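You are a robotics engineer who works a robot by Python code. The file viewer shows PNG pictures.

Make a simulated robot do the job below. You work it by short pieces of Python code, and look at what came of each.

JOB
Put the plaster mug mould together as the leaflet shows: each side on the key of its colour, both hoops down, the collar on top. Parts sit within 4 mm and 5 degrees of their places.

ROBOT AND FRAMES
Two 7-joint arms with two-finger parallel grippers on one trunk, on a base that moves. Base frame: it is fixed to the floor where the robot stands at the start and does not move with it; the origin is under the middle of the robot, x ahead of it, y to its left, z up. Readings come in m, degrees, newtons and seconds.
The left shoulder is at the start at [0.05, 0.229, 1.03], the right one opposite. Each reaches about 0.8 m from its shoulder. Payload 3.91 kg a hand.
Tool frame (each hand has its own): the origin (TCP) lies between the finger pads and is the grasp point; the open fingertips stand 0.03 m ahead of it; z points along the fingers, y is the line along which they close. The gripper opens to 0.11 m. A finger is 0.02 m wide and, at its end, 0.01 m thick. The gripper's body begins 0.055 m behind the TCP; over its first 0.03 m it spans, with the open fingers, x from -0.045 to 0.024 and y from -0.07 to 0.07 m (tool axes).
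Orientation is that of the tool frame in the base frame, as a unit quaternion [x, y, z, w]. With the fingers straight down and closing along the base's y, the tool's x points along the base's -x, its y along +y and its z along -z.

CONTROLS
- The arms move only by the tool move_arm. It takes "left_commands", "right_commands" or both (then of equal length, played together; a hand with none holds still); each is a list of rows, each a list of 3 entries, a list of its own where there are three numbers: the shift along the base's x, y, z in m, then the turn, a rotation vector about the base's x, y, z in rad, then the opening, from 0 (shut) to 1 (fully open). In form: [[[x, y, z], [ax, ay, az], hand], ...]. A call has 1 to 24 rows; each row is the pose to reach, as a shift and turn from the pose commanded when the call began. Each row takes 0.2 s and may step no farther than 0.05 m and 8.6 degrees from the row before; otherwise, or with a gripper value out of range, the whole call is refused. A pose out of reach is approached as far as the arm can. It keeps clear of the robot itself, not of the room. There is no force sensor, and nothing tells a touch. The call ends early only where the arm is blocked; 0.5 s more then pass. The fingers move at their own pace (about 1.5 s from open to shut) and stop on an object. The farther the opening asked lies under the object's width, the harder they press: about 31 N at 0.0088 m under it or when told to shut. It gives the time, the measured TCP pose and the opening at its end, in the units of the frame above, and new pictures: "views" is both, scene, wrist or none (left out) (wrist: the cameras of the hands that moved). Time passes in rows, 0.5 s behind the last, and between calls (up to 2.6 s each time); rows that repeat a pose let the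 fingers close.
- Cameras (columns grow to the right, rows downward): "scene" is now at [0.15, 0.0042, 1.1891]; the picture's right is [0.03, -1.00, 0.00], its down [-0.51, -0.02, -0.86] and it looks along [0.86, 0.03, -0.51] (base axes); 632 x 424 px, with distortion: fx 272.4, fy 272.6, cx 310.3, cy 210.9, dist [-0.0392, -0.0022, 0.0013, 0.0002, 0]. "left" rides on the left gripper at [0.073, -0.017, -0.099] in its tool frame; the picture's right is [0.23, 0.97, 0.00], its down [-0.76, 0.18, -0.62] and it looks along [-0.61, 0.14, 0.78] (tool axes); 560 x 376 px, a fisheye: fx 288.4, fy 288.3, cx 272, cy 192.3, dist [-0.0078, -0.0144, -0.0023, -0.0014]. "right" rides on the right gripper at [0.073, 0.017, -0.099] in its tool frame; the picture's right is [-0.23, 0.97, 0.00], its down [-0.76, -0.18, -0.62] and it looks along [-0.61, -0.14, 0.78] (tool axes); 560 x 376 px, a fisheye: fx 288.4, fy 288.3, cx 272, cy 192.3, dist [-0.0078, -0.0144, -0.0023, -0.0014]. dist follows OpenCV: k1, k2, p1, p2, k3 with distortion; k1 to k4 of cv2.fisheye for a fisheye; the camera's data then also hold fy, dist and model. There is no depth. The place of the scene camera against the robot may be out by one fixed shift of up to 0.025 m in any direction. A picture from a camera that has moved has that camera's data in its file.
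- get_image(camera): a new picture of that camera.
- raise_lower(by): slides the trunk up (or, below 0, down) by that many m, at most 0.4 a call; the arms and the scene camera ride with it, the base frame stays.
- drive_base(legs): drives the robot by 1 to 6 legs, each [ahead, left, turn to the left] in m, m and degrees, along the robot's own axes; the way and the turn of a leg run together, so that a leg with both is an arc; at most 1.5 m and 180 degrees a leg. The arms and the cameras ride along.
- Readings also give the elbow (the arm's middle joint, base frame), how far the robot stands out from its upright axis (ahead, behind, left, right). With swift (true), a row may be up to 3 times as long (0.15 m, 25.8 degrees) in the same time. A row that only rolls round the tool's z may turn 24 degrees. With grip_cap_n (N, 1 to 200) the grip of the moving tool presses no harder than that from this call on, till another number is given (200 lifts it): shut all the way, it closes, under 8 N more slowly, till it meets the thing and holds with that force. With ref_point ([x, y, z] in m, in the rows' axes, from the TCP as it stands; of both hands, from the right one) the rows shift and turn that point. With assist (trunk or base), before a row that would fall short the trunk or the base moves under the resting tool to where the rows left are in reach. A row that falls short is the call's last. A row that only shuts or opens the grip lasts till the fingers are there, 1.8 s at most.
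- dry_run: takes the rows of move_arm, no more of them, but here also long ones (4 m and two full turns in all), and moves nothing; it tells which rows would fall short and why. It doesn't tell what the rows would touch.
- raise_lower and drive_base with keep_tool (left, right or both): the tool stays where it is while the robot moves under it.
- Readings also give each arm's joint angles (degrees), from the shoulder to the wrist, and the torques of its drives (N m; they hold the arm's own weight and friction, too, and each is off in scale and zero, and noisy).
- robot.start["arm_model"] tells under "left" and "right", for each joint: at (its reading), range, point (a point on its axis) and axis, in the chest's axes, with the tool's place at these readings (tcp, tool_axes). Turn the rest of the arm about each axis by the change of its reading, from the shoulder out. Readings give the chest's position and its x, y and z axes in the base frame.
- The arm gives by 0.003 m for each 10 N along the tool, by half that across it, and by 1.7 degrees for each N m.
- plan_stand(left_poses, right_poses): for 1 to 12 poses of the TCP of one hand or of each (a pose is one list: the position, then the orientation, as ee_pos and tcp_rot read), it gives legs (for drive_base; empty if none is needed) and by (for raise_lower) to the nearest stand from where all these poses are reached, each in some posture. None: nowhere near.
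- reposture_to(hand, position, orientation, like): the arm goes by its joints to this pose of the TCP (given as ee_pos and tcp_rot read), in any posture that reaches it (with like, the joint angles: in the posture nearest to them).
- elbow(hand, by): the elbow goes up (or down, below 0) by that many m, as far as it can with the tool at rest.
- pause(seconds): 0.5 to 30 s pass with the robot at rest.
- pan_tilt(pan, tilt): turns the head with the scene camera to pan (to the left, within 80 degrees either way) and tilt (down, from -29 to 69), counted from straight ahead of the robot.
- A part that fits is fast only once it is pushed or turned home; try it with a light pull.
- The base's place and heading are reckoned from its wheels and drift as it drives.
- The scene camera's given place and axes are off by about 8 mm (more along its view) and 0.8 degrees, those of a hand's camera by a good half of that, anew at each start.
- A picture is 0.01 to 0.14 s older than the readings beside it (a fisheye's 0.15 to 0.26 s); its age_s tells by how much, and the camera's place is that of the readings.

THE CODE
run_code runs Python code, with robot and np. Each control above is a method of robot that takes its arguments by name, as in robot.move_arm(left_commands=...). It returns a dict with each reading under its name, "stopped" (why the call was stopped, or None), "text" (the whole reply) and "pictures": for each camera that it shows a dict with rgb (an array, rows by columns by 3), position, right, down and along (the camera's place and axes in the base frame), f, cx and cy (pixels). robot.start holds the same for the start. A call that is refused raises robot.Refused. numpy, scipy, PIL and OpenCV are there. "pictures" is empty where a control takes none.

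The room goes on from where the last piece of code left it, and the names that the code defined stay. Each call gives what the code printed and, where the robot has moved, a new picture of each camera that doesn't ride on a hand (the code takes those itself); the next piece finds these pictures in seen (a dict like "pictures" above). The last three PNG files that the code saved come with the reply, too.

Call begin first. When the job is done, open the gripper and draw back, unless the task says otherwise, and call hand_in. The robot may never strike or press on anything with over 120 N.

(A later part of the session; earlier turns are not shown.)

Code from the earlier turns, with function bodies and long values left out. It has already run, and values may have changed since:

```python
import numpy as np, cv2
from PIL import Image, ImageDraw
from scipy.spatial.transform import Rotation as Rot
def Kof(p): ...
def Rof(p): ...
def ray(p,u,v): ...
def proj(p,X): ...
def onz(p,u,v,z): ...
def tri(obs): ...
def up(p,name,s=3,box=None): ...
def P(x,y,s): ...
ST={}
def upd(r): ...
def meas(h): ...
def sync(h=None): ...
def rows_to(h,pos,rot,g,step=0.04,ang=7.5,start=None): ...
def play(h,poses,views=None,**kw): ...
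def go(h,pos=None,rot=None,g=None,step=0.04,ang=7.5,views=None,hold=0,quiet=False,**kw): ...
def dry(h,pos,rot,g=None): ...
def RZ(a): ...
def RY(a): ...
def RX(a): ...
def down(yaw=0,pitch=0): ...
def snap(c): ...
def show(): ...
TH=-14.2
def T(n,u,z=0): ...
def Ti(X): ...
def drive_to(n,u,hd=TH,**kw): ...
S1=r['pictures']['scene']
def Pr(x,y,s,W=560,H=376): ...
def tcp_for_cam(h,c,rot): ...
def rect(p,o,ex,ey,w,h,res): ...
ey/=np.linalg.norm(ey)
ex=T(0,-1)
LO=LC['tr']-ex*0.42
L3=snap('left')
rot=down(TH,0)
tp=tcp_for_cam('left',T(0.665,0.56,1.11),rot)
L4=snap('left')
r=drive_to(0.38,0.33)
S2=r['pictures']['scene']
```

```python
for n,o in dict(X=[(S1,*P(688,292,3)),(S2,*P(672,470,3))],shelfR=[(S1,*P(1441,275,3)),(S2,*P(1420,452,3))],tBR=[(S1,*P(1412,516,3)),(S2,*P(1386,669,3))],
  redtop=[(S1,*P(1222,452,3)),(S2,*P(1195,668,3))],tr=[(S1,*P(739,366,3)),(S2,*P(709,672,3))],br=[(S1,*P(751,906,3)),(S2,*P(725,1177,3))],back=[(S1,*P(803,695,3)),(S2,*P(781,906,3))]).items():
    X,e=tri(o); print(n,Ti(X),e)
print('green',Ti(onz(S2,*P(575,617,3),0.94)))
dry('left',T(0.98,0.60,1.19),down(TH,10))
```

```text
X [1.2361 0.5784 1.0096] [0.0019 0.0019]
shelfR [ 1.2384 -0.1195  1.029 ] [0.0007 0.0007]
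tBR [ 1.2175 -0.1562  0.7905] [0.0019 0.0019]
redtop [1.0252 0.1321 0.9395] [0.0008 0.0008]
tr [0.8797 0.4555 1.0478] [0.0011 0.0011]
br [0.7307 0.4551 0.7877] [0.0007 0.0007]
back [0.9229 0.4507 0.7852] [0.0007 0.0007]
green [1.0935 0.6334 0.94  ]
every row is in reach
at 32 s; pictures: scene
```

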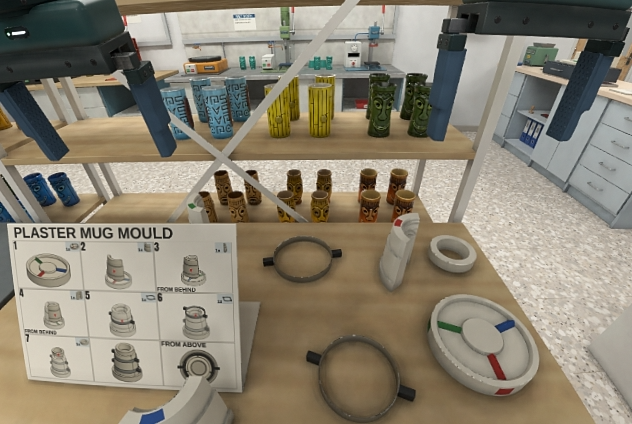

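```python
go('left',T(0.98,0.60,1.19),down(TH,10))
G1=snap('left'); up(G1,'left.png',3).rotate(180).save('left.png'); show()
```

```text
left at [1.0946 0.3405 1.1892] err mm [-2.6409 -0.766  -0.8   ] rot err [0.11 0.16 0.03] w 0.1099 t 33.4
time_s 33.4
left_ee_pos [1.0946, 0.3405, 1.1892]
left_tcp_rot [0.123, 0.989, -0.01, 0.085]
left_grip_width 0.1099
left_joint angles [113.7, 31.5, -93.8, 56.5, 98.0, -99.5, 25.1]
left_elbow [0.8371, 0.5146, 1.277]
right_ee_pos [0.7751, -0.0346, 1.2535]
right_tcp_rot [0.123, 0.992, 0.0, 0.001]
right_grip_width 0.11
right_joint angles [122.7, 40.6, -80.3, 98.0, -58.3, 115.2, -113.1]
right_elbow [0.5982, -0.2369, 1.306]
robot x, y, heading [0.4535, 0.2249, -13.9]
stands out [0.632, 0.295, 0.435, 0.482]
chest position [0.4506, 0.2289, 1.1693]
trunk travel left (down, up) [-0.391, 0.112]
head pan, tilt [0.0, 35.0]
at 33 s; pictures: scene, left.png
```

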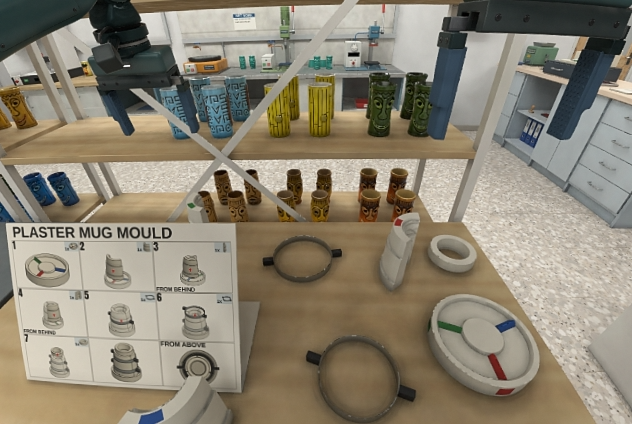

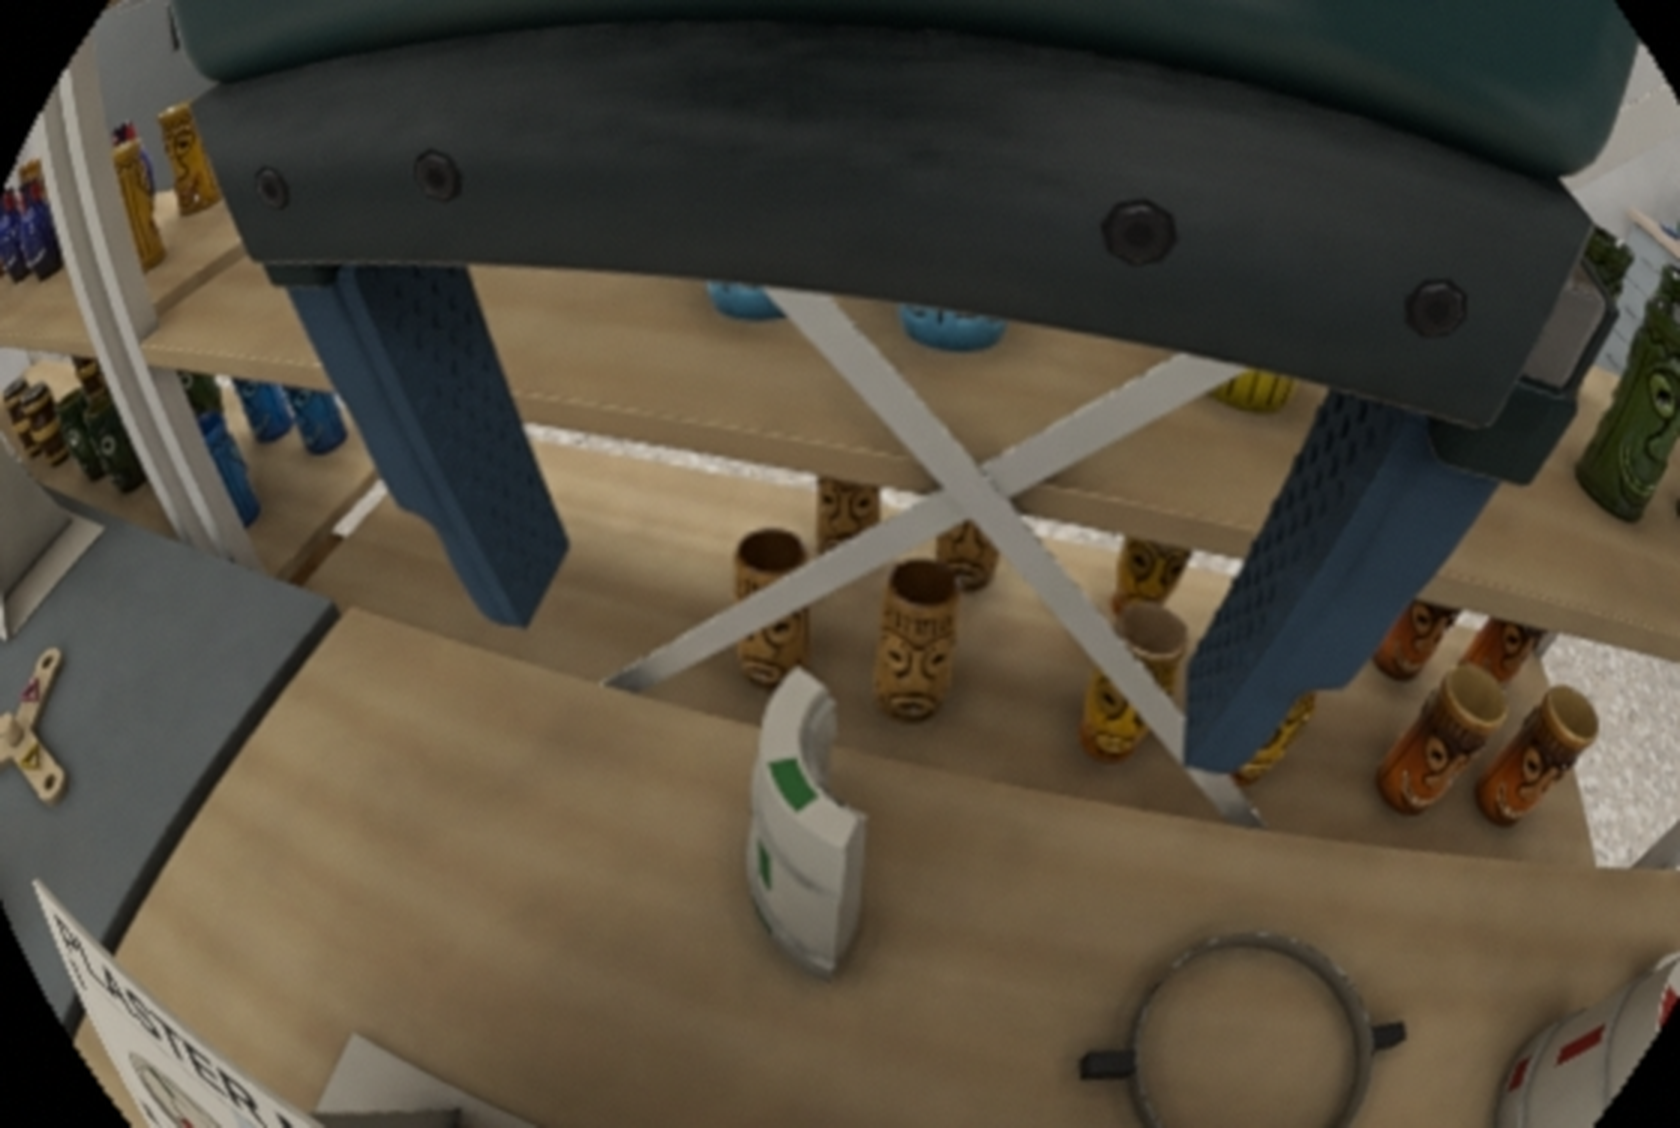

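```python
go('left',T(0.76,0.58,1.20),down(TH,10))
def shot(h):
    r=robot.get_image(camera=h); p=r['pictures'][h]
    pos,rot=meas(h); p['tp']=pos; p['tr']=rot; p['hand']=h
    return p
def sheet(ps,name,cols=2,s=1.5,rot=True):
    ims=[Image.fromarray(p['rgb'] if isinstance(p,dict) else p) for p in ps]
    w,h=int(ims[0].width*s),int(ims[0].height*s)
    o=Image.new('RGB',(w*cols,h*((len(ims)+cols-1)//cols)))
    for i,m in enumerate(ims):
        m=m.resize((w,h),Image.LANCZOS)
        o.paste(m.rotate(180) if rot else m,((i%cols)*w,(i//cols)*h))
    o.save(name)
BC=T(0.815,0.005)
RB=[]
go('right',T(0.80,0.0,1.10),down(TH,0))
for yaw,z,off in [(0,1.0,0.0),(-45,0.98,0.0),(-90,0.97,0.0),(-135,1.0,0.0)]:
    rot=down(TH+yaw,0)
    go('right',BC+[0,0,z]+rot.apply([off,0,0]),rot,hold=1); RB.append(shot('right')); print(ST['right_joint angles'])
sheet(RB,'r.png')
```

```text
left at [0.8791 0.3756 1.1975] err mm [ 0.0433 -0.2447 -2.5   ] rot err [ 0.05 -0.19  0.13] w 0.1099 t 35.1
right at [ 0.776  -0.1967  1.1001] err mm [ 0.4437 -0.4541  0.1   ] rot err [ 0.11 -0.01  0.19] w 0.11 t 36.7
right at [ 0.7915 -0.1948  1.0012] err mm [0.1755 0.2783 1.2   ] rot err [0.   0.   0.06] w 0.11 t 37.8
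[107.2, 65.9, -107.5, 106.8, -83.8, 86.4, -140.3]
right at [ 0.7908 -0.1959  0.9798] err mm [-0.5245 -0.8217 -0.2   ] rot err [0.06 0.1  0.02] w 0.11 t 39.5
[105.3, 65.7, -108.9, 107.0, -85.4, 83.6, -95.0]
right at [ 0.7909 -0.1948  0.9702] err mm [-0.4245  0.2783  0.2   ] rot err [0.18 0.14 0.07] w 0.11 t 41.1
[103.8, 65.7, -109.3, 106.8, -86.4, 82.1, -50.1]
right at [ 0.7914 -0.1951  0.9999] err mm [ 0.0755 -0.0217 -0.1   ] rot err [ 0.28 -0.16  0.05] w 0.11 t 42.7
[110.1, 65.7, -110.4, 106.9, -82.6, 85.6, -5.6]
at 43 s; pictures: scene, r.png
```

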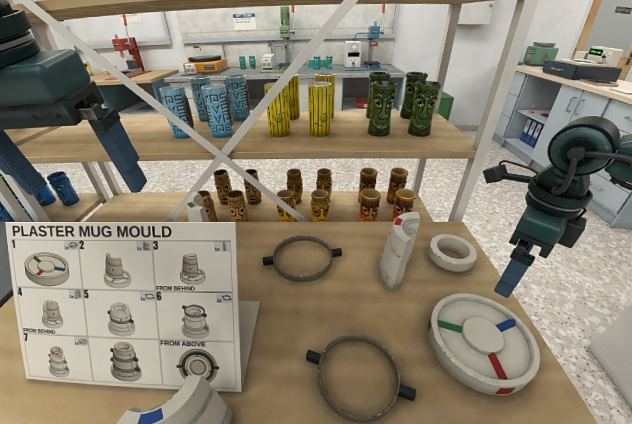

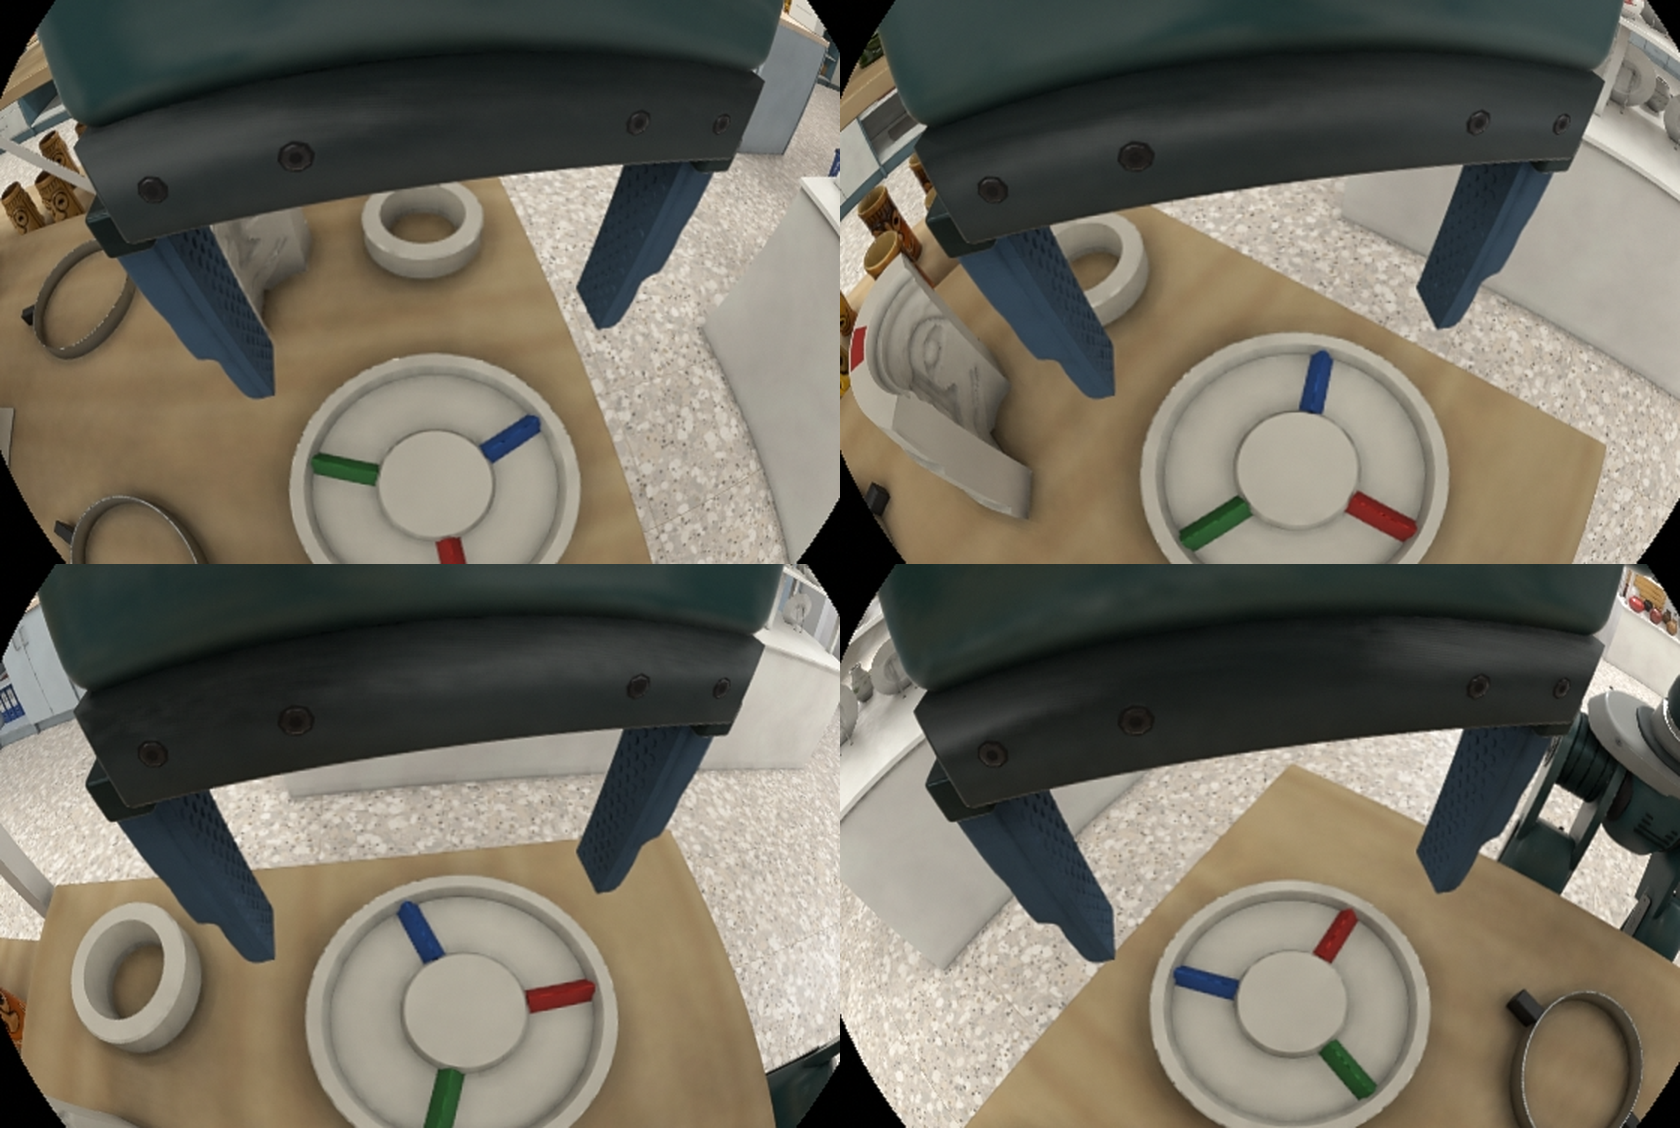

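```python
for yaw,pit,z,off in [(-180,0,0.99,0.02),(-90,0,0.90,0.02),(-45,20,0.92,0.05),(0,30,0.93,0.07),(0,0,0.90,0.02),(0,-12,1.06,0.02)]:
    rot=down(TH+yaw,pit)
    go('right',BC+[0,0,z]+RZ(TH+yaw).apply([-off,0,0]),rot,hold=1); RB.append(shot('right')); print(ST['right_joint angles'])
sheet(RB[4:],'r.png')
```

```text
right at [ 0.8103 -0.2001  0.9906] err mm [-0.4134 -0.1156  0.6   ] rot err [0.01 0.11 0.19] w 0.11 t 44.5
[106.9, 62.5, -110.2, 102.0, -83.4, 83.5, 37.8]
right at [ 0.7953 -0.1774  0.9006] err mm [-0.9306 -1.7106  0.6   ] rot err [0.09 0.07 0.23] w 0.11 t 47.4
[96.0, 61.4, -113.3, 105.8, -92.0, 72.0, -45.9]
right at [ 0.7644 -0.1521  0.9219] err mm [-1.3224  0.0303  1.9   ] rot err [-0.19 -0.    0.17] w 0.11 t 49.4
[102.8, 61.6, -120.5, 126.8, -115.9, 78.8, -65.2]
right at [ 0.7237 -0.1772  0.9308] err mm [0.2367 0.7068 0.8   ] rot err [-0.26  0.03  0.1 ] w 0.11 t 51.2
[104.7, 90.7, -124.2, 139.2, -131.5, 60.2, -120.1]
right at [ 0.7705 -0.1908  0.9   ] err mm [-1.4356 -0.6279  0.    ] rot err [-0.09  0.24 -0.05] w 0.11 t 52.5
[102.2, 65.8, -120.4, 109.6, -91.7, 70.5, -137.2]
right at [ 0.7712 -0.1905  1.0611] err mm [-0.7356 -0.3279  1.1   ] rot err [ 0.11 -0.1  -0.02] w 0.11 t 53.8
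[117.0, 61.6, -111.2, 100.7, -69.9, 99.9, -142.4]
at 54 s; pictures: scene, r.png
```

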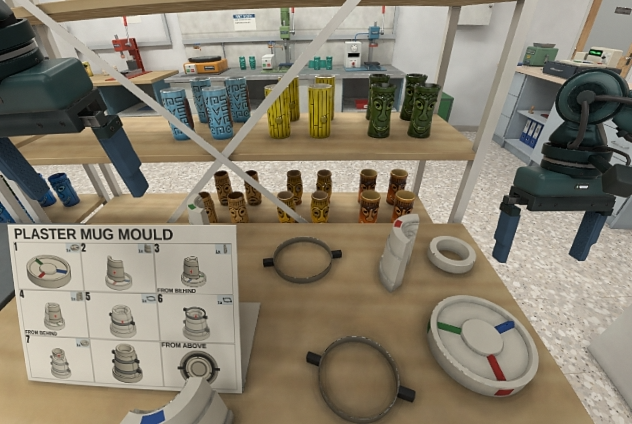

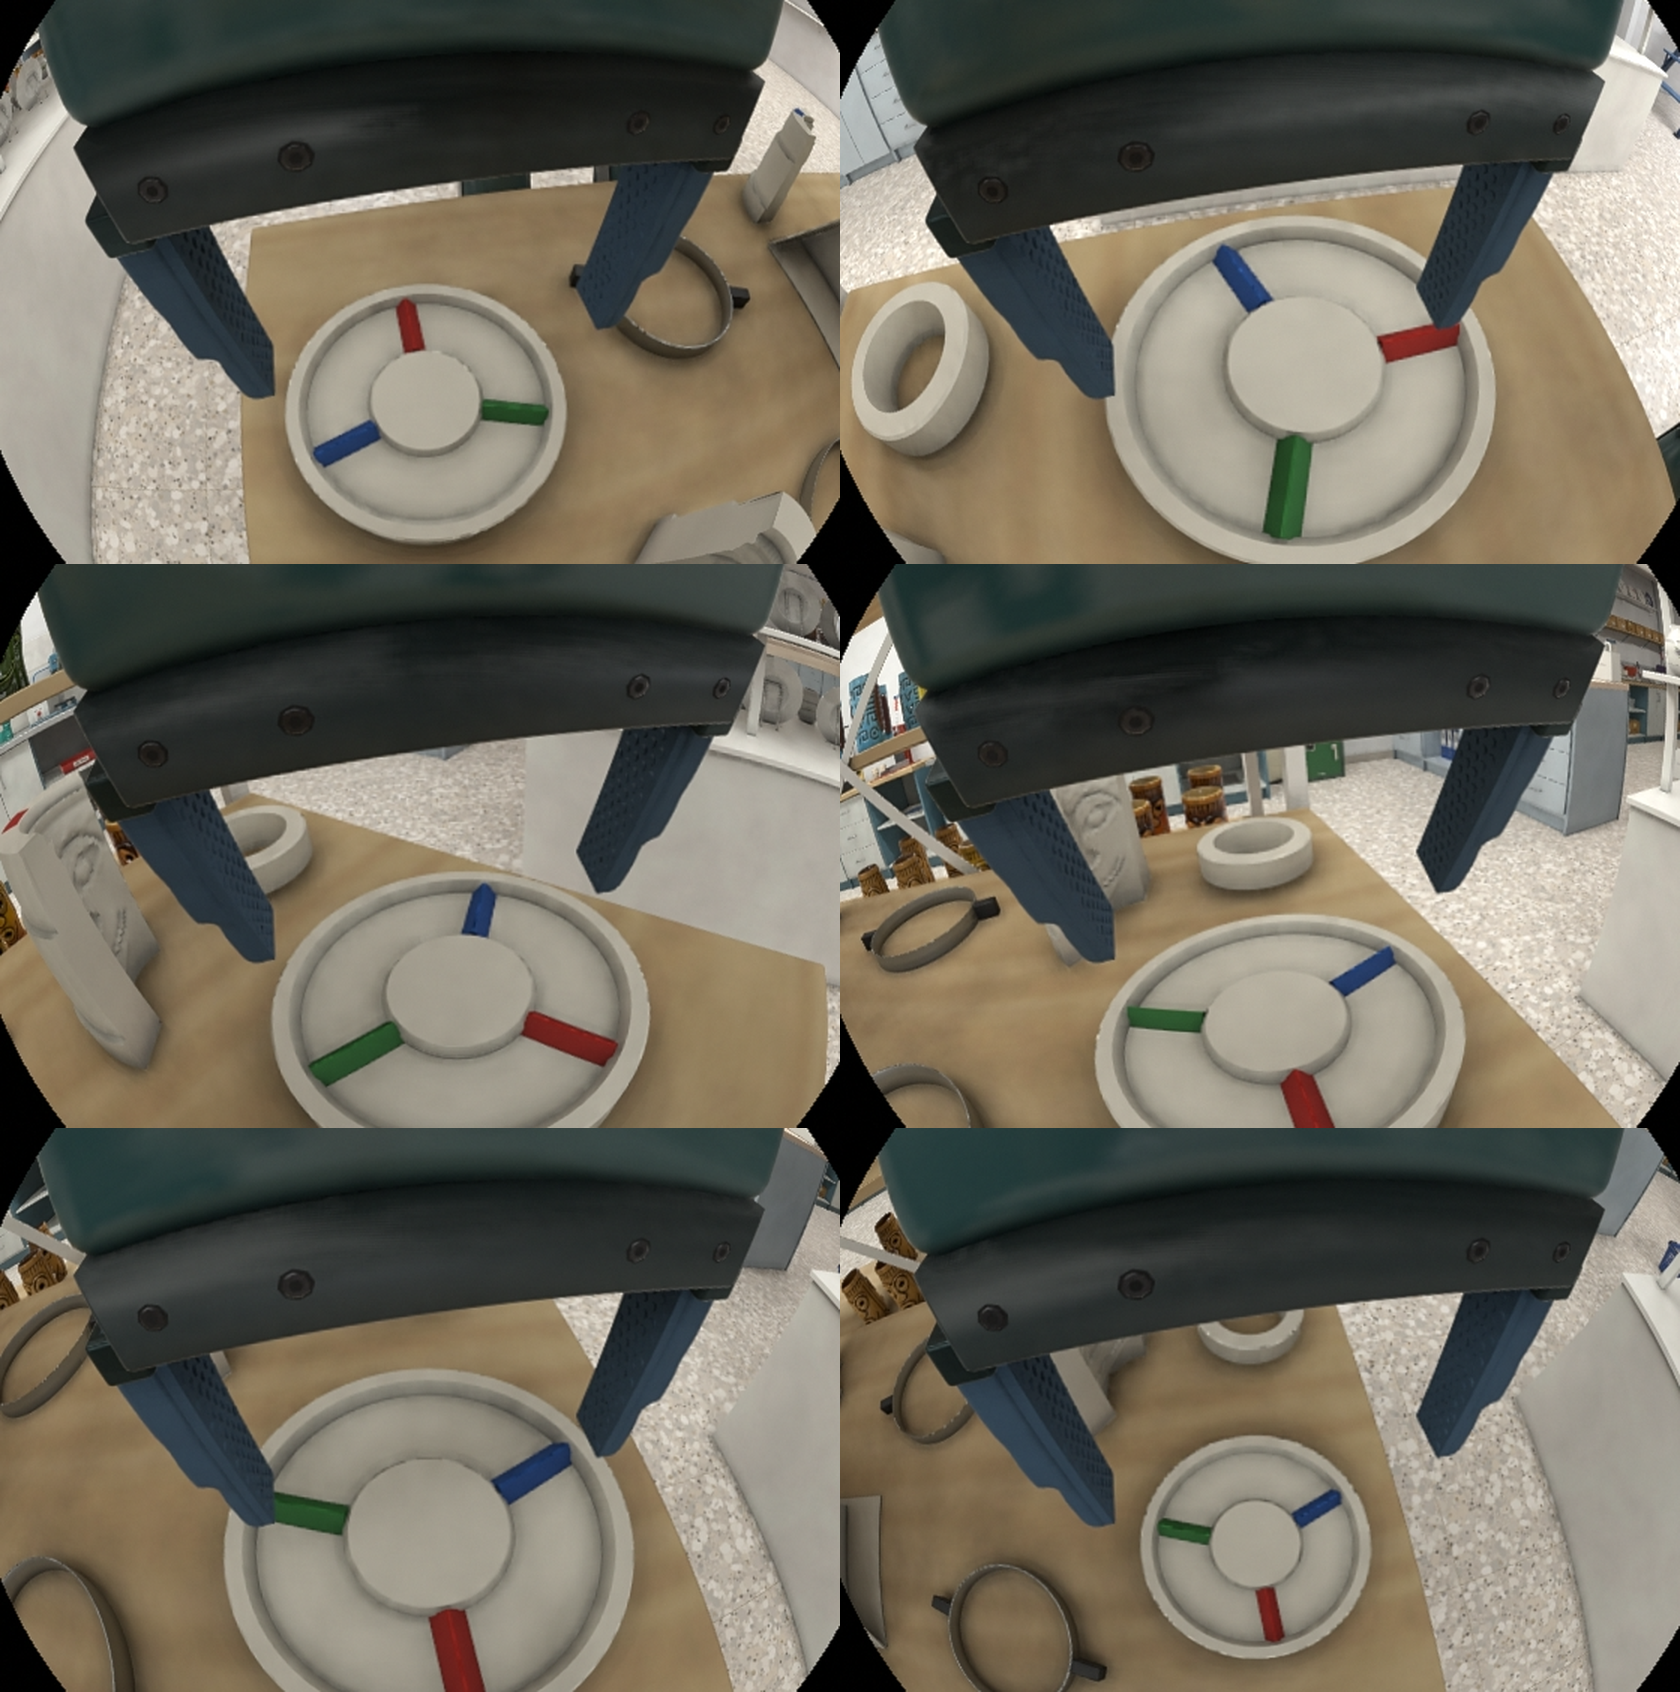

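```python
src3=r'''
from scipy.optimize import least_squares
from scipy import ndimage as ndi
CAL={'left':np.zeros(6),'right':np.zeros(6),'scene':np.zeros(6)}
def cor(p,c=None):
    c=CAL[p.get('hand','scene')] if c is None else c
    R=Rof(p); q=dict(p); R2=R@Rot.from_rotvec(c[3:6]).as_matrix()
    q['position']=np.array(p['position'])+R@c[:3]; q['right'],q['down'],q['along']=R2.T
    return q
def cmask(p,col):
    a=p['rgb'].astype(float); R,G,B=a[...,0],a[...,1],a[...,2]
    if col=='r': return (R>1.9*G)&(R>1.9*B)&(R>70)
    if col=='g': return (G>1.25*R)&(G>1.25*B)&(G>45)
    if col=='b': return (B>1.65*G)&(B>2.0*R)&(B>60)
def blob(p,col,near,rad=25,mn=12):
    m=cmask(p,col); l,n=ndi.label(m); best=None
    for i in range(1,n+1):
        ys,xs=np.nonzero(l==i)
        if len(xs)<mn: continue
        c=np.array([xs.mean(),ys.mean()]); d=np.linalg.norm(c-near)
        if d<rad and (best is None or d<best[0]): best=(d,c,xs,ys)
    return best
def circ(c,r,z,a0=0,a1=360,n=72):
    a=np.radians(np.linspace(a0,a1,n,endpoint=(a1-a0)<360))
    return np.stack([c[0]+r*np.cos(a),c[1]+r*np.sin(a),np.full(n,z)],1)
def chan(p,k):
    key='_ch'+k
    if key not in p:
        a=p['rgb'].astype(float); L=a.mean(2)
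        if k=='L': v=np.log(L+10)*100
        elif k=='S': v=(a.max(2)-a.min(2))/(a.max(2)+10)*100
        elif k=='B': v=a[...,2]
        p[key]=ndi.gaussian_filter(v,0.6)
    return p[key]
def find_edges(p,q,X,ch,sign,w=3,thr=1.0,valid=None):
    # X polyline Nx3 ; normal = left of the tangent in image; sign: +1/-1/0 of the gradient along the normal
    uv=proj(q,X); t=np.gradient(uv,axis=0); t/=np.linalg.norm(t,axis=1)[:,None]+1e-9
    nr=np.stack([t[:,1],-t[:,0]],1); s=np.arange(-w-1,w+1.01,0.25)
    G=uv[:,None,:]+s[None,:,None]*nr[:,None,:]
    im=chan(p,ch); H,W=im.shape
    ok=(G[...,0].min(1)>1)&(G[...,0].max(1)<W-2)&(G[...,1].min(1)>1)&(G[...,1].max(1)<H-2)
    v=sum(ndi.map_coordinates(im,[G[...,1]+k*t[:,1:2],G[...,0]+k*t[:,0:1]],order=1,mode='nearest') for k in(-1,0,1))/3
    if valid is not None: ok&=ndi.map_coordinates(valid.astype(float),[G[...,1],G[...,0]],order=0,mode='nearest').min(1)>0.5
    g=(v[:,4:]-v[:,:-4]); ss=s[2:-2]
    g=np.abs(g) if sign==0 else g*sign
    i=g.argmax(1); m=g.max(1); ok&=(i>0)&(i<len(ss)-1)&(m>thr)
    wt=np.clip(g-0.6*m[:,None],0,None)*(np.abs(np.arange(len(ss))[None]-i[:,None])<=5)
    so=(wt*ss).sum(1)/(wt.sum(1)+1e-9)
    return np.nonzero(ok)[0],(uv+so[:,None]*nr)[ok],nr[ok]
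def notgrip(p):
    a=p['rgb'].astype(float); R,G,B=a[...,0],a[...,1],a[...,2]
    m=((B>=R-2)&(a.max(2)<135)&~cmask(p,'b'))|(a.max(2)<12)
    m=ndi.binary_opening(m,iterations=2)
    return ~ndi.binary_dilation(m,iterations=2)
def overlay(p,curves,s=3,box=None,q=None,pts=None,rot=None):
    q=q or cor(p); H,W=p['rgb'].shape[:2]; box=box or (0,0,W,H)
    im=Image.fromarray(p['rgb']).crop(box); im=im.resize((int(im.width*s),int(im.height*s)),Image.BICUBIC); d=ImageDraw.Draw(im)
    cols=['#ff00ff','#00ffff','#ffff00','#00ff00','#ff8000']
    for i,X in enumerate(curves):
        uv=(proj(q,X)+.5-np.array(box[:2]))*s
        for a in uv: d.ellipse([a[0]-1,a[1]-1,a[0]+1,a[1]+1],fill=cols[i%5])
    if rot is None: rot=p['model']=='fisheye'
    return im.rotate(180) if rot else im
def tile(ims,name,cols=2):
    w=max(m.width for m in ims); h=max(m.height for m in ims)
    o=Image.new('RGB',(w*cols,h*((len(ims)+cols-1)//cols)))
    for i,m in enumerate(ims): o.paste(m,((i%cols)*w,(i//cols)*h))
    o.save(name)
def boxof(p,X,m=15):
    uv=proj(cor(p),X); H,W=p['rgb'].shape[:2]
    return (int(max(0,uv[:,0].min()-m)),int(max(0,uv[:,1].min()-m)),int(min(W,uv[:,0].max()+m)),int(min(H,uv[:,1].max()+m)))
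'''
open('h3.py','w').write(src3); exec(src3)
K0={'r':BC+T(-0.055,0)+[0,0,.825],'b':BC+T(0.027,-0.048)+[0,0,.825],'g':BC+T(0.027,0.048)+[0,0,.825]}
obs=[]
for i,p in enumerate(RB):
    for c in 'rgb':
        b=blob(p,c,proj(p,K0[c])[0],40)
        if b and b[3].min()>1 and (i,c) not in[(5,'r'),(8,'g')]: obs.append((i,c,b[1]))
print(len(obs))
def res(x):
    o=[]
    for i,c,uv in obs: o+=list(proj(cor(RB[i],x[:6]),x[6+3*'rgb'.index(c):][:3])[0]-uv)
    return np.r_[o,x[:3]/0.004*0.5,x[3:6]/0.008*0.5]
s=least_squares(res,np.r_[np.zeros(6),K0['r'],K0['g'],K0['b']],loss='soft_l1',x_scale=0.001)
print(s.x[:3]*1000,np.degrees(s.x[3:6]),np.std(s.fun)); KP=s.x[6:].reshape(3,3); print(KP,Ti(KP))
CAL['right']=s.x[:6].copy()
A=np.c_[2*KP[:,:2],np.ones(3)]; cc=np.linalg.solve(A,(KP[:,:2]**2).sum(1)); print(cc[:2],np.linalg.norm(KP[:,:2]-cc[:2],axis=1),np.degrees(np.arctan2(*(KP[:,:2]-cc[:2]).T[::-1])))
bc=cc[:2]
tile([overlay(RB[i],[circ(bc,0.093,0.835),circ(bc,0.083,0.835),circ(bc,0.034,0.83)],2.5,(100,0,450,290)) for i in(2,5,6,7)],'r.png')
```

```text
20
[-1.1214  3.0066  4.4599] [0.4203 0.2287 0.7352] 1.3350511090304487
[[ 0.7158 -0.1695  0.8112]
 [ 0.8099 -0.1376  0.8084]
 [ 0.7774 -0.2472  0.813 ]] [[ 0.7355  0.0112  0.8112]
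 [ 0.8189  0.0653  0.8084]
 [ 0.8142 -0.0489  0.813 ]]
[ 0.774  -0.1866] [0.0607 0.0607 0.0607] [163.6844  53.7977 -86.8607]
at 54 s; pictures: r.png
```

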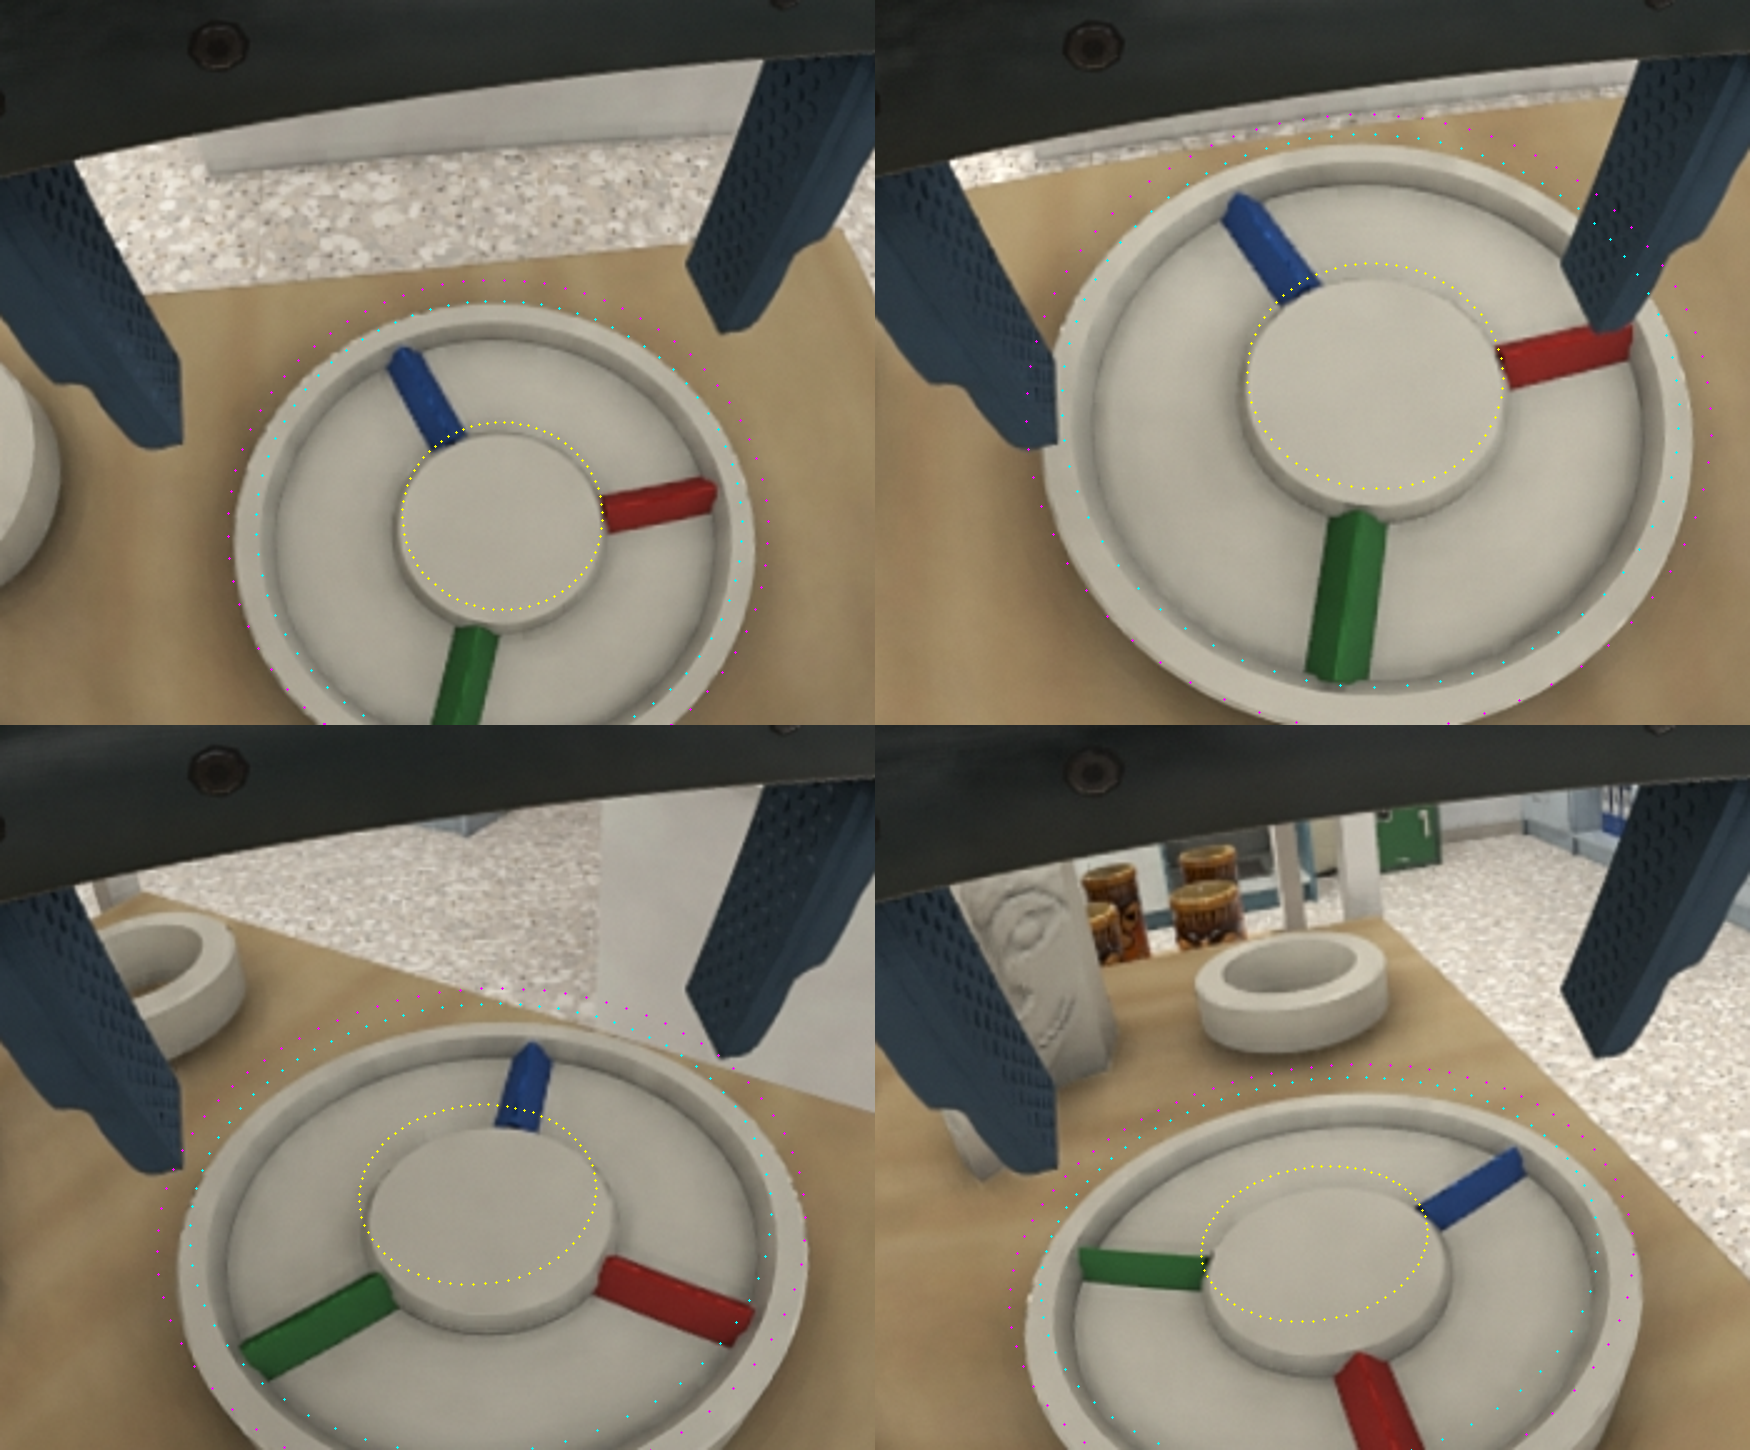

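```python
def farmask(q,X,c,far=True):
    nr=X[:,:2]-np.array(c[:2]); nr/=np.linalg.norm(nr,axis=1)[:,None]
    v=q['position'][None,:]-X; v/=np.linalg.norm(v,axis=1)[:,None]
    return (nr*v[:,:2]).sum(1)   # >0: outward wall faces the camera
def keyline(c,a,off,z,r0=0.044,r1=0.074,n=12):
    d=np.array([np.cos(np.radians(a)),np.sin(np.radians(a))]); t=np.array([-d[1],d[0]])
    P_=np.array(c[:2])+np.linspace(r0,r1,n)[:,None]*d+off*t
    return np.c_[P_,np.full(n,z)]
# params: cx cy Rout Rin ztop Rboss zboss zfloor ar ag ab hw
def base_curves(b):
    c=b[:2]
    L=[circ(c,b[2],b[4],n=120),circ(c,b[3],b[4],n=120),circ(c,b[5],b[6])]
    for k in range(3):
        for sg in(1,-1): L.append(keyline(c,b[8+k],sg*b[11],b[7]))
    return L
def base_obs(p,b,w,cal=None):
    q=cor(p,cal); L=base_curves(b); ng=notgrip(p); out=[]
    for j,X in enumerate(L):
        if j==0: ix,uv,nr=find_edges(p,q,X,'S',0,w,3,ng); k=farmask(q,X,b)[ix]<-0.03
        elif j==1: ix,uv,nr=find_edges(p,q,X,'L',0,w,3,ng&(chan(p,'S')<25)); k=farmask(q,X,b)[ix]<-0.3
        elif j==2: ix,uv,nr=find_edges(p,q,X,'L',0,w,2,ng&(chan(p,'S')<25)); k=farmask(q,X,b)[ix]>0.15
        else:
            ix,uv,nr=find_edges(p,q,X,'S',0,w,6,None)
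            a=np.radians(b[8+(j-3)//2]); t=np.array([-np.sin(a),np.cos(a),0])*(1 if (j-3)%2==0 else -1)
            v=q['position']-X; v/=np.linalg.norm(v,axis=1)[:,None]
            k=((v@(t+[0,0,1]))/2**.5>0.35)[ix]
            k&=np.array([ng[int(u[1]),int(u[0])] for u in uv],bool) if len(ix) else k
        out.append((j,ix[k],uv[k],nr[k]))
    return out
def curve_res(q,L,ob):
    return np.concatenate([((proj(q,L[j][ix])-uv)*nr).sum(1) for j,ix,uv,nr in ob if len(ix)]+[np.zeros(0)])
b=np.array([bc[0],bc[1],0.095,0.085,0.822,0.036,0.817,0.809,163.7,53.8,-86.9,0.006]); cal=CAL['right'].copy()
sc=np.r_[np.full(6,1e-3),np.full(8,1e-3),1,1,1,1e-3]
for w in(6,4,3,2,2):
    O=[base_obs(p,b,w,cal) for p in RB]
    f=lambda x: np.concatenate([curve_res(cor(p,x[:6]),base_curves(x[6:]),o) for p,o in zip(RB,O)]+[x[:3]/0.004,x[3:6]/0.008])
    s=least_squares(f,np.r_[cal,b],loss='cauchy',f_scale=0.5,x_scale=sc); cal,b=s.x[:6],s.x[6:]
    print(w,len(s.fun),np.median(abs(s.fun)),cal[:3]*1000,np.degrees(cal[3:]),b)
CAL['right']=cal; B0=b.copy()
for p,o in zip(RB,O): print(np.round(np.median(abs(curve_res(cor(p),base_curves(b),o))),2),end=' ')
tile([overlay(RB[i],base_curves(b),2.5,(100,0,450,290)) for i in(2,5,6,7)],'r.png')
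```

```text
6 1535 0.5228603629449831 [3.1265 7.9534 2.8947] [ 0.8385 -0.3492  0.12  ] [  0.774   -0.1875   0.0954   0.0857   0.8221   0.0348   0.817    0.8148 163.9924  55.1565 -86.3458   0.0074]
4 1893 0.5234582095409646 [3.7749 8.3369 4.5286] [ 0.9517 -0.3943 -0.0811] [  0.7739  -0.1876   0.0948   0.085    0.8226   0.0345   0.8179   0.816  164.0795  55.4072 -85.8946   0.0074]
3 1909 0.5091285192727861 [3.7655 8.4347 4.4501] [ 0.9579 -0.391  -0.0885] [  0.7739  -0.1877   0.0948   0.085    0.8227   0.0344   0.8179   0.8161 164.0748  55.5253 -85.8885   0.0074]
2 1860 0.47948386049252234 [3.769  8.7373 4.3076] [ 0.9897 -0.385  -0.1061] [  0.774   -0.1877   0.0949   0.0851   0.8228   0.0343   0.8179   0.8163 164.1103  55.5676 -85.8388   0.0074]
2 1856 0.4809984808226256 [3.7631 8.8019 4.2818] [ 0.997  -0.3838 -0.1069] [  0.774   -0.1877   0.0949   0.0851   0.8228   0.0343   0.8179   0.8163 164.1177  55.5291 -85.8173   0.0074]
0.56 0.49 1.01 0.64 0.28 0.89 1.37 0.45 0.35 0.12
at 54 s; pictures: r.png
```

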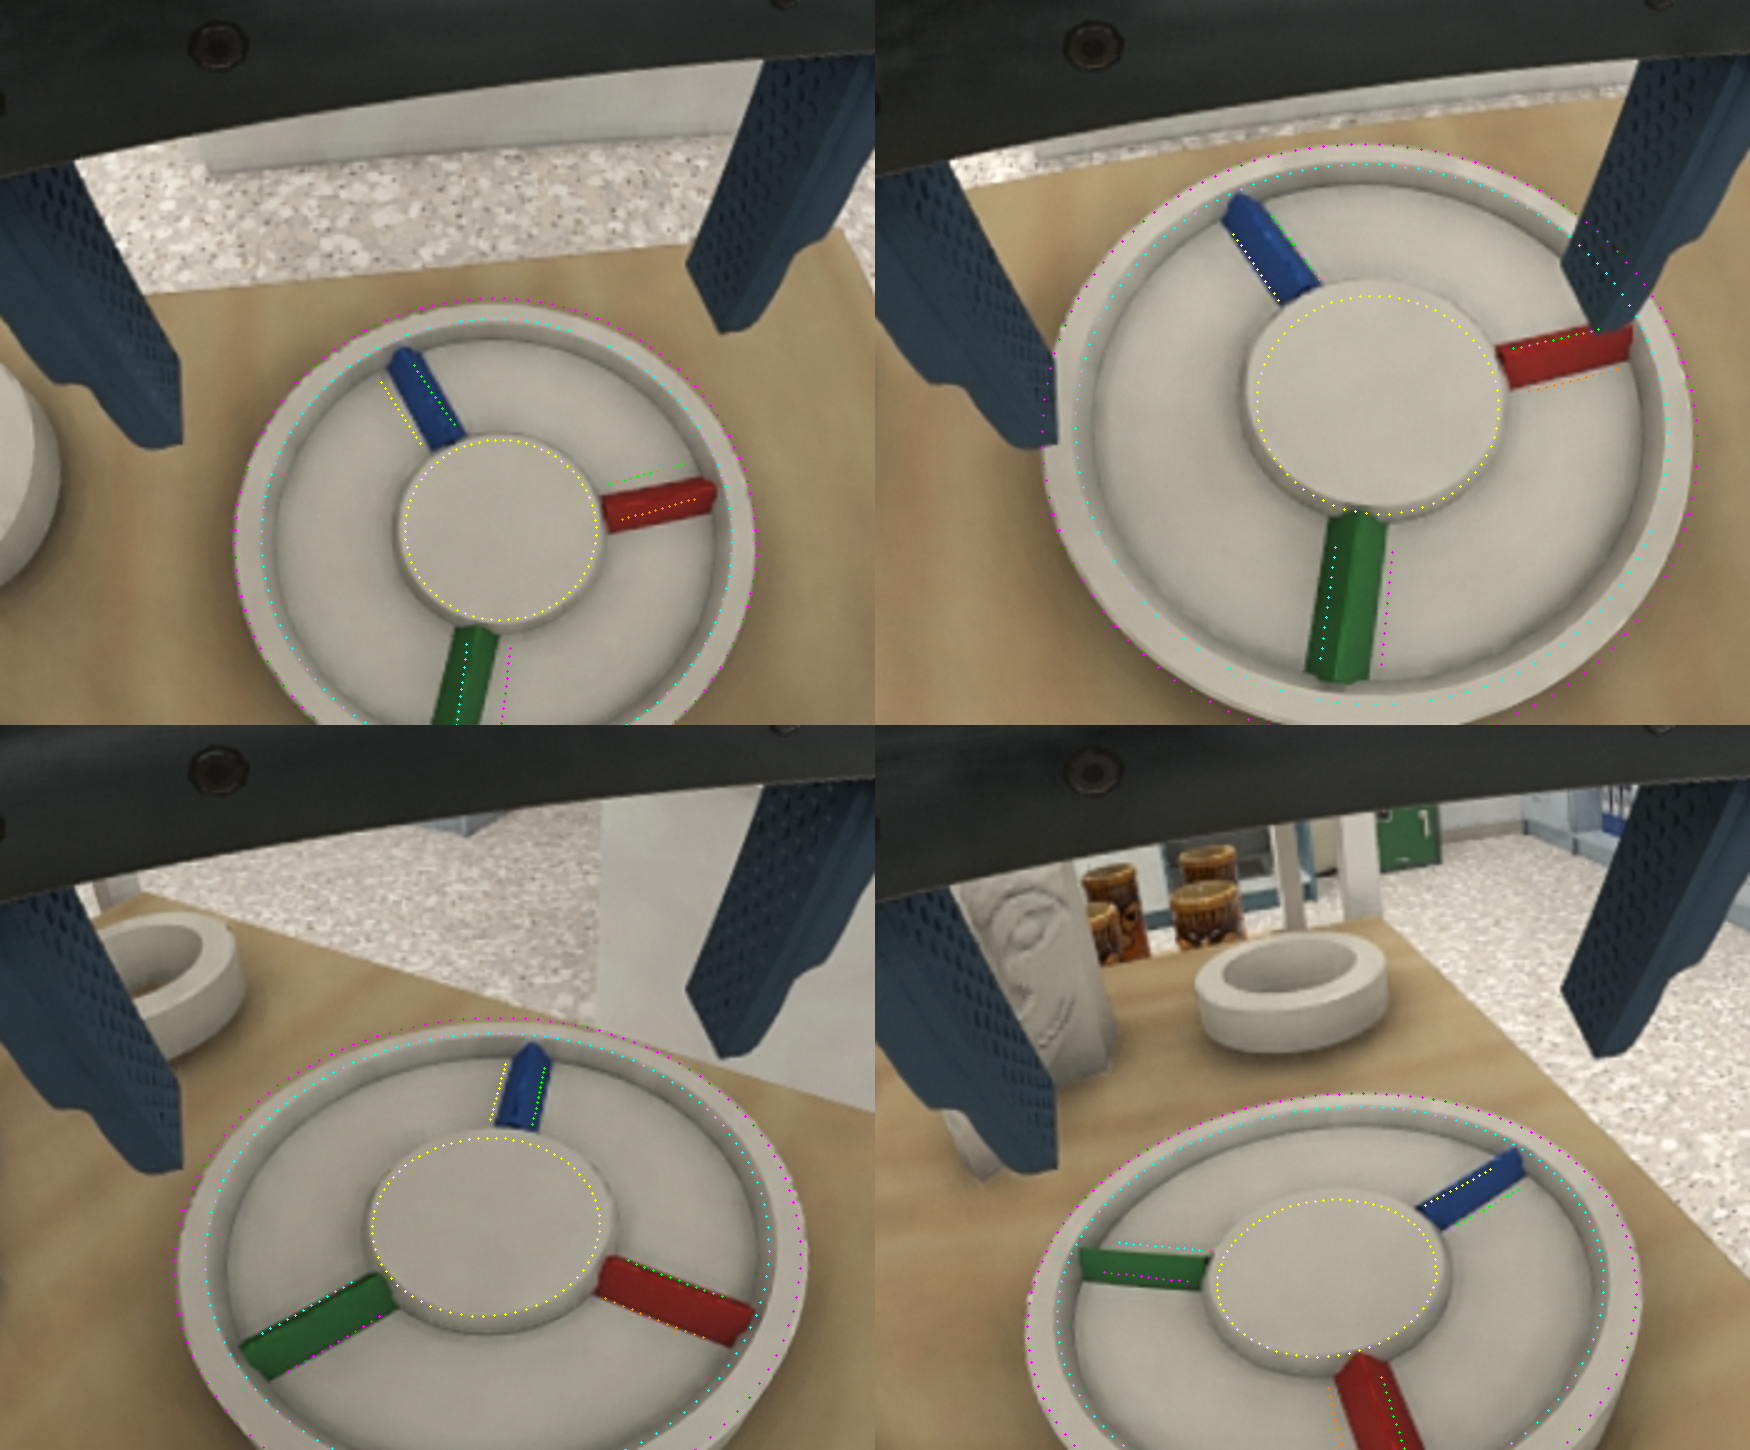

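```python
def shot(h,wait=0.6):
    if wait: upd(robot.pause(seconds=wait))
    r=robot.get_image(camera=h); p=r['pictures'][h]
    if h!='scene':
        pos,rot=meas(h); p['tp']=pos; p['tr']=rot
    p['hand']=h; p['t']=ST['time_s']
    return p
BC=np.r_[B0[:2],0]
RB=[]
for yaw,pit,z,off in [(0,-12,1.06,0.0),(0,0,0.90,0.0),(0,30,0.93,0.04),(-45,20,0.92,0.02),(-90,0,0.91,0.0),(-90,0,1.0,0.0),(-135,0,0.99,0.0),(-180,0,0.99,0.0),(-150,-10,0.93,-0.01),(-60,0,1.0,0)]:
    rot=down(TH+yaw,pit)
    go('right',BC+[0,0,z]+RZ(TH+yaw).apply([-off,0,0]),rot,quiet=True); RB.append(shot('right'))
b=B0.copy(); b[7]=0.809; b[5]=0.036; b[8:11]=[163.7,53.8,-86.9]; cal=np.zeros(6)
for w in(8,6,4,3,2,2):
    O=[base_obs(p,b,w,cal) for p in RB]
    f=lambda x: np.concatenate([curve_res(cor(p,x[:6]),base_curves(x[6:]),o) for p,o in zip(RB,O)]+[x[:3]/0.004,x[3:6]/0.008])
    s=least_squares(f,np.r_[cal,b],loss='cauchy',f_scale=0.5,x_scale=sc); cal,b=s.x[:6],s.x[6:]
    print(w,len(s.fun),np.median(abs(s.fun)),cal[:3]*1000,np.degrees(cal[3:]),b)
CAL['right']=cal; B0=b.copy()
for p,o in zip(RB,O): print(np.round(np.median(abs(curve_res(cor(p),base_curves(b),o))),2),end=' ')
tile([overlay(RB[i],base_curves(b),2.5,(100,0,450,290)) for i in(1,2,4,8)],'r.png')
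```

```text
8 1471 0.3387876073872991 [1.1841 4.3357 1.7958] [0.2548 0.2094 0.0124] [  0.7738  -0.1877   0.0962   0.0862   0.8196   0.0358   0.8176   0.8127 164.3437  54.9744 -85.796    0.0075]
6 1739 0.331086522626611 [1.11   4.3609 1.7308] [0.2469 0.2141 0.046 ] [  0.7739  -0.1877   0.0962   0.0867   0.8196   0.0363   0.8181   0.8129 164.3125  54.9824 -85.9144   0.0075]
4 1929 0.345825522823805 [0.996  4.1722 1.9645] [0.2148 0.2217 0.0746] [  0.7738  -0.1876   0.096    0.0863   0.8199   0.0374   0.8205   0.8129 164.3759  54.8866 -85.8944   0.0074]
3 1978 0.35608464902399306 [0.9584 4.1909 2.0504] [0.2231 0.2354 0.0587] [  0.7738  -0.1876   0.096    0.0863   0.8199   0.0374   0.8207   0.813  164.4175  54.8905 -85.8716   0.0074]
2 1989 0.3543036123592117 [0.9841 4.1366 2.0329] [0.2146 0.2364 0.0444] [  0.7738  -0.1876   0.096    0.0863   0.8198   0.0373   0.8203   0.8129 164.4249  54.9525 -85.8578   0.0074]
2 1989 0.3564298982118186 [0.9901 4.1059 2.023 ] [0.2099 0.2367 0.0415] [  0.7738  -0.1876   0.096    0.0863   0.8198   0.0372   0.8201   0.8129 164.4231  54.9682 -85.8543   0.0074]
0.15 0.28 0.26 0.94 0.17 0.24 1.35 0.23 1.11 0.79
at 75 s; pictures: scene, r.png
```

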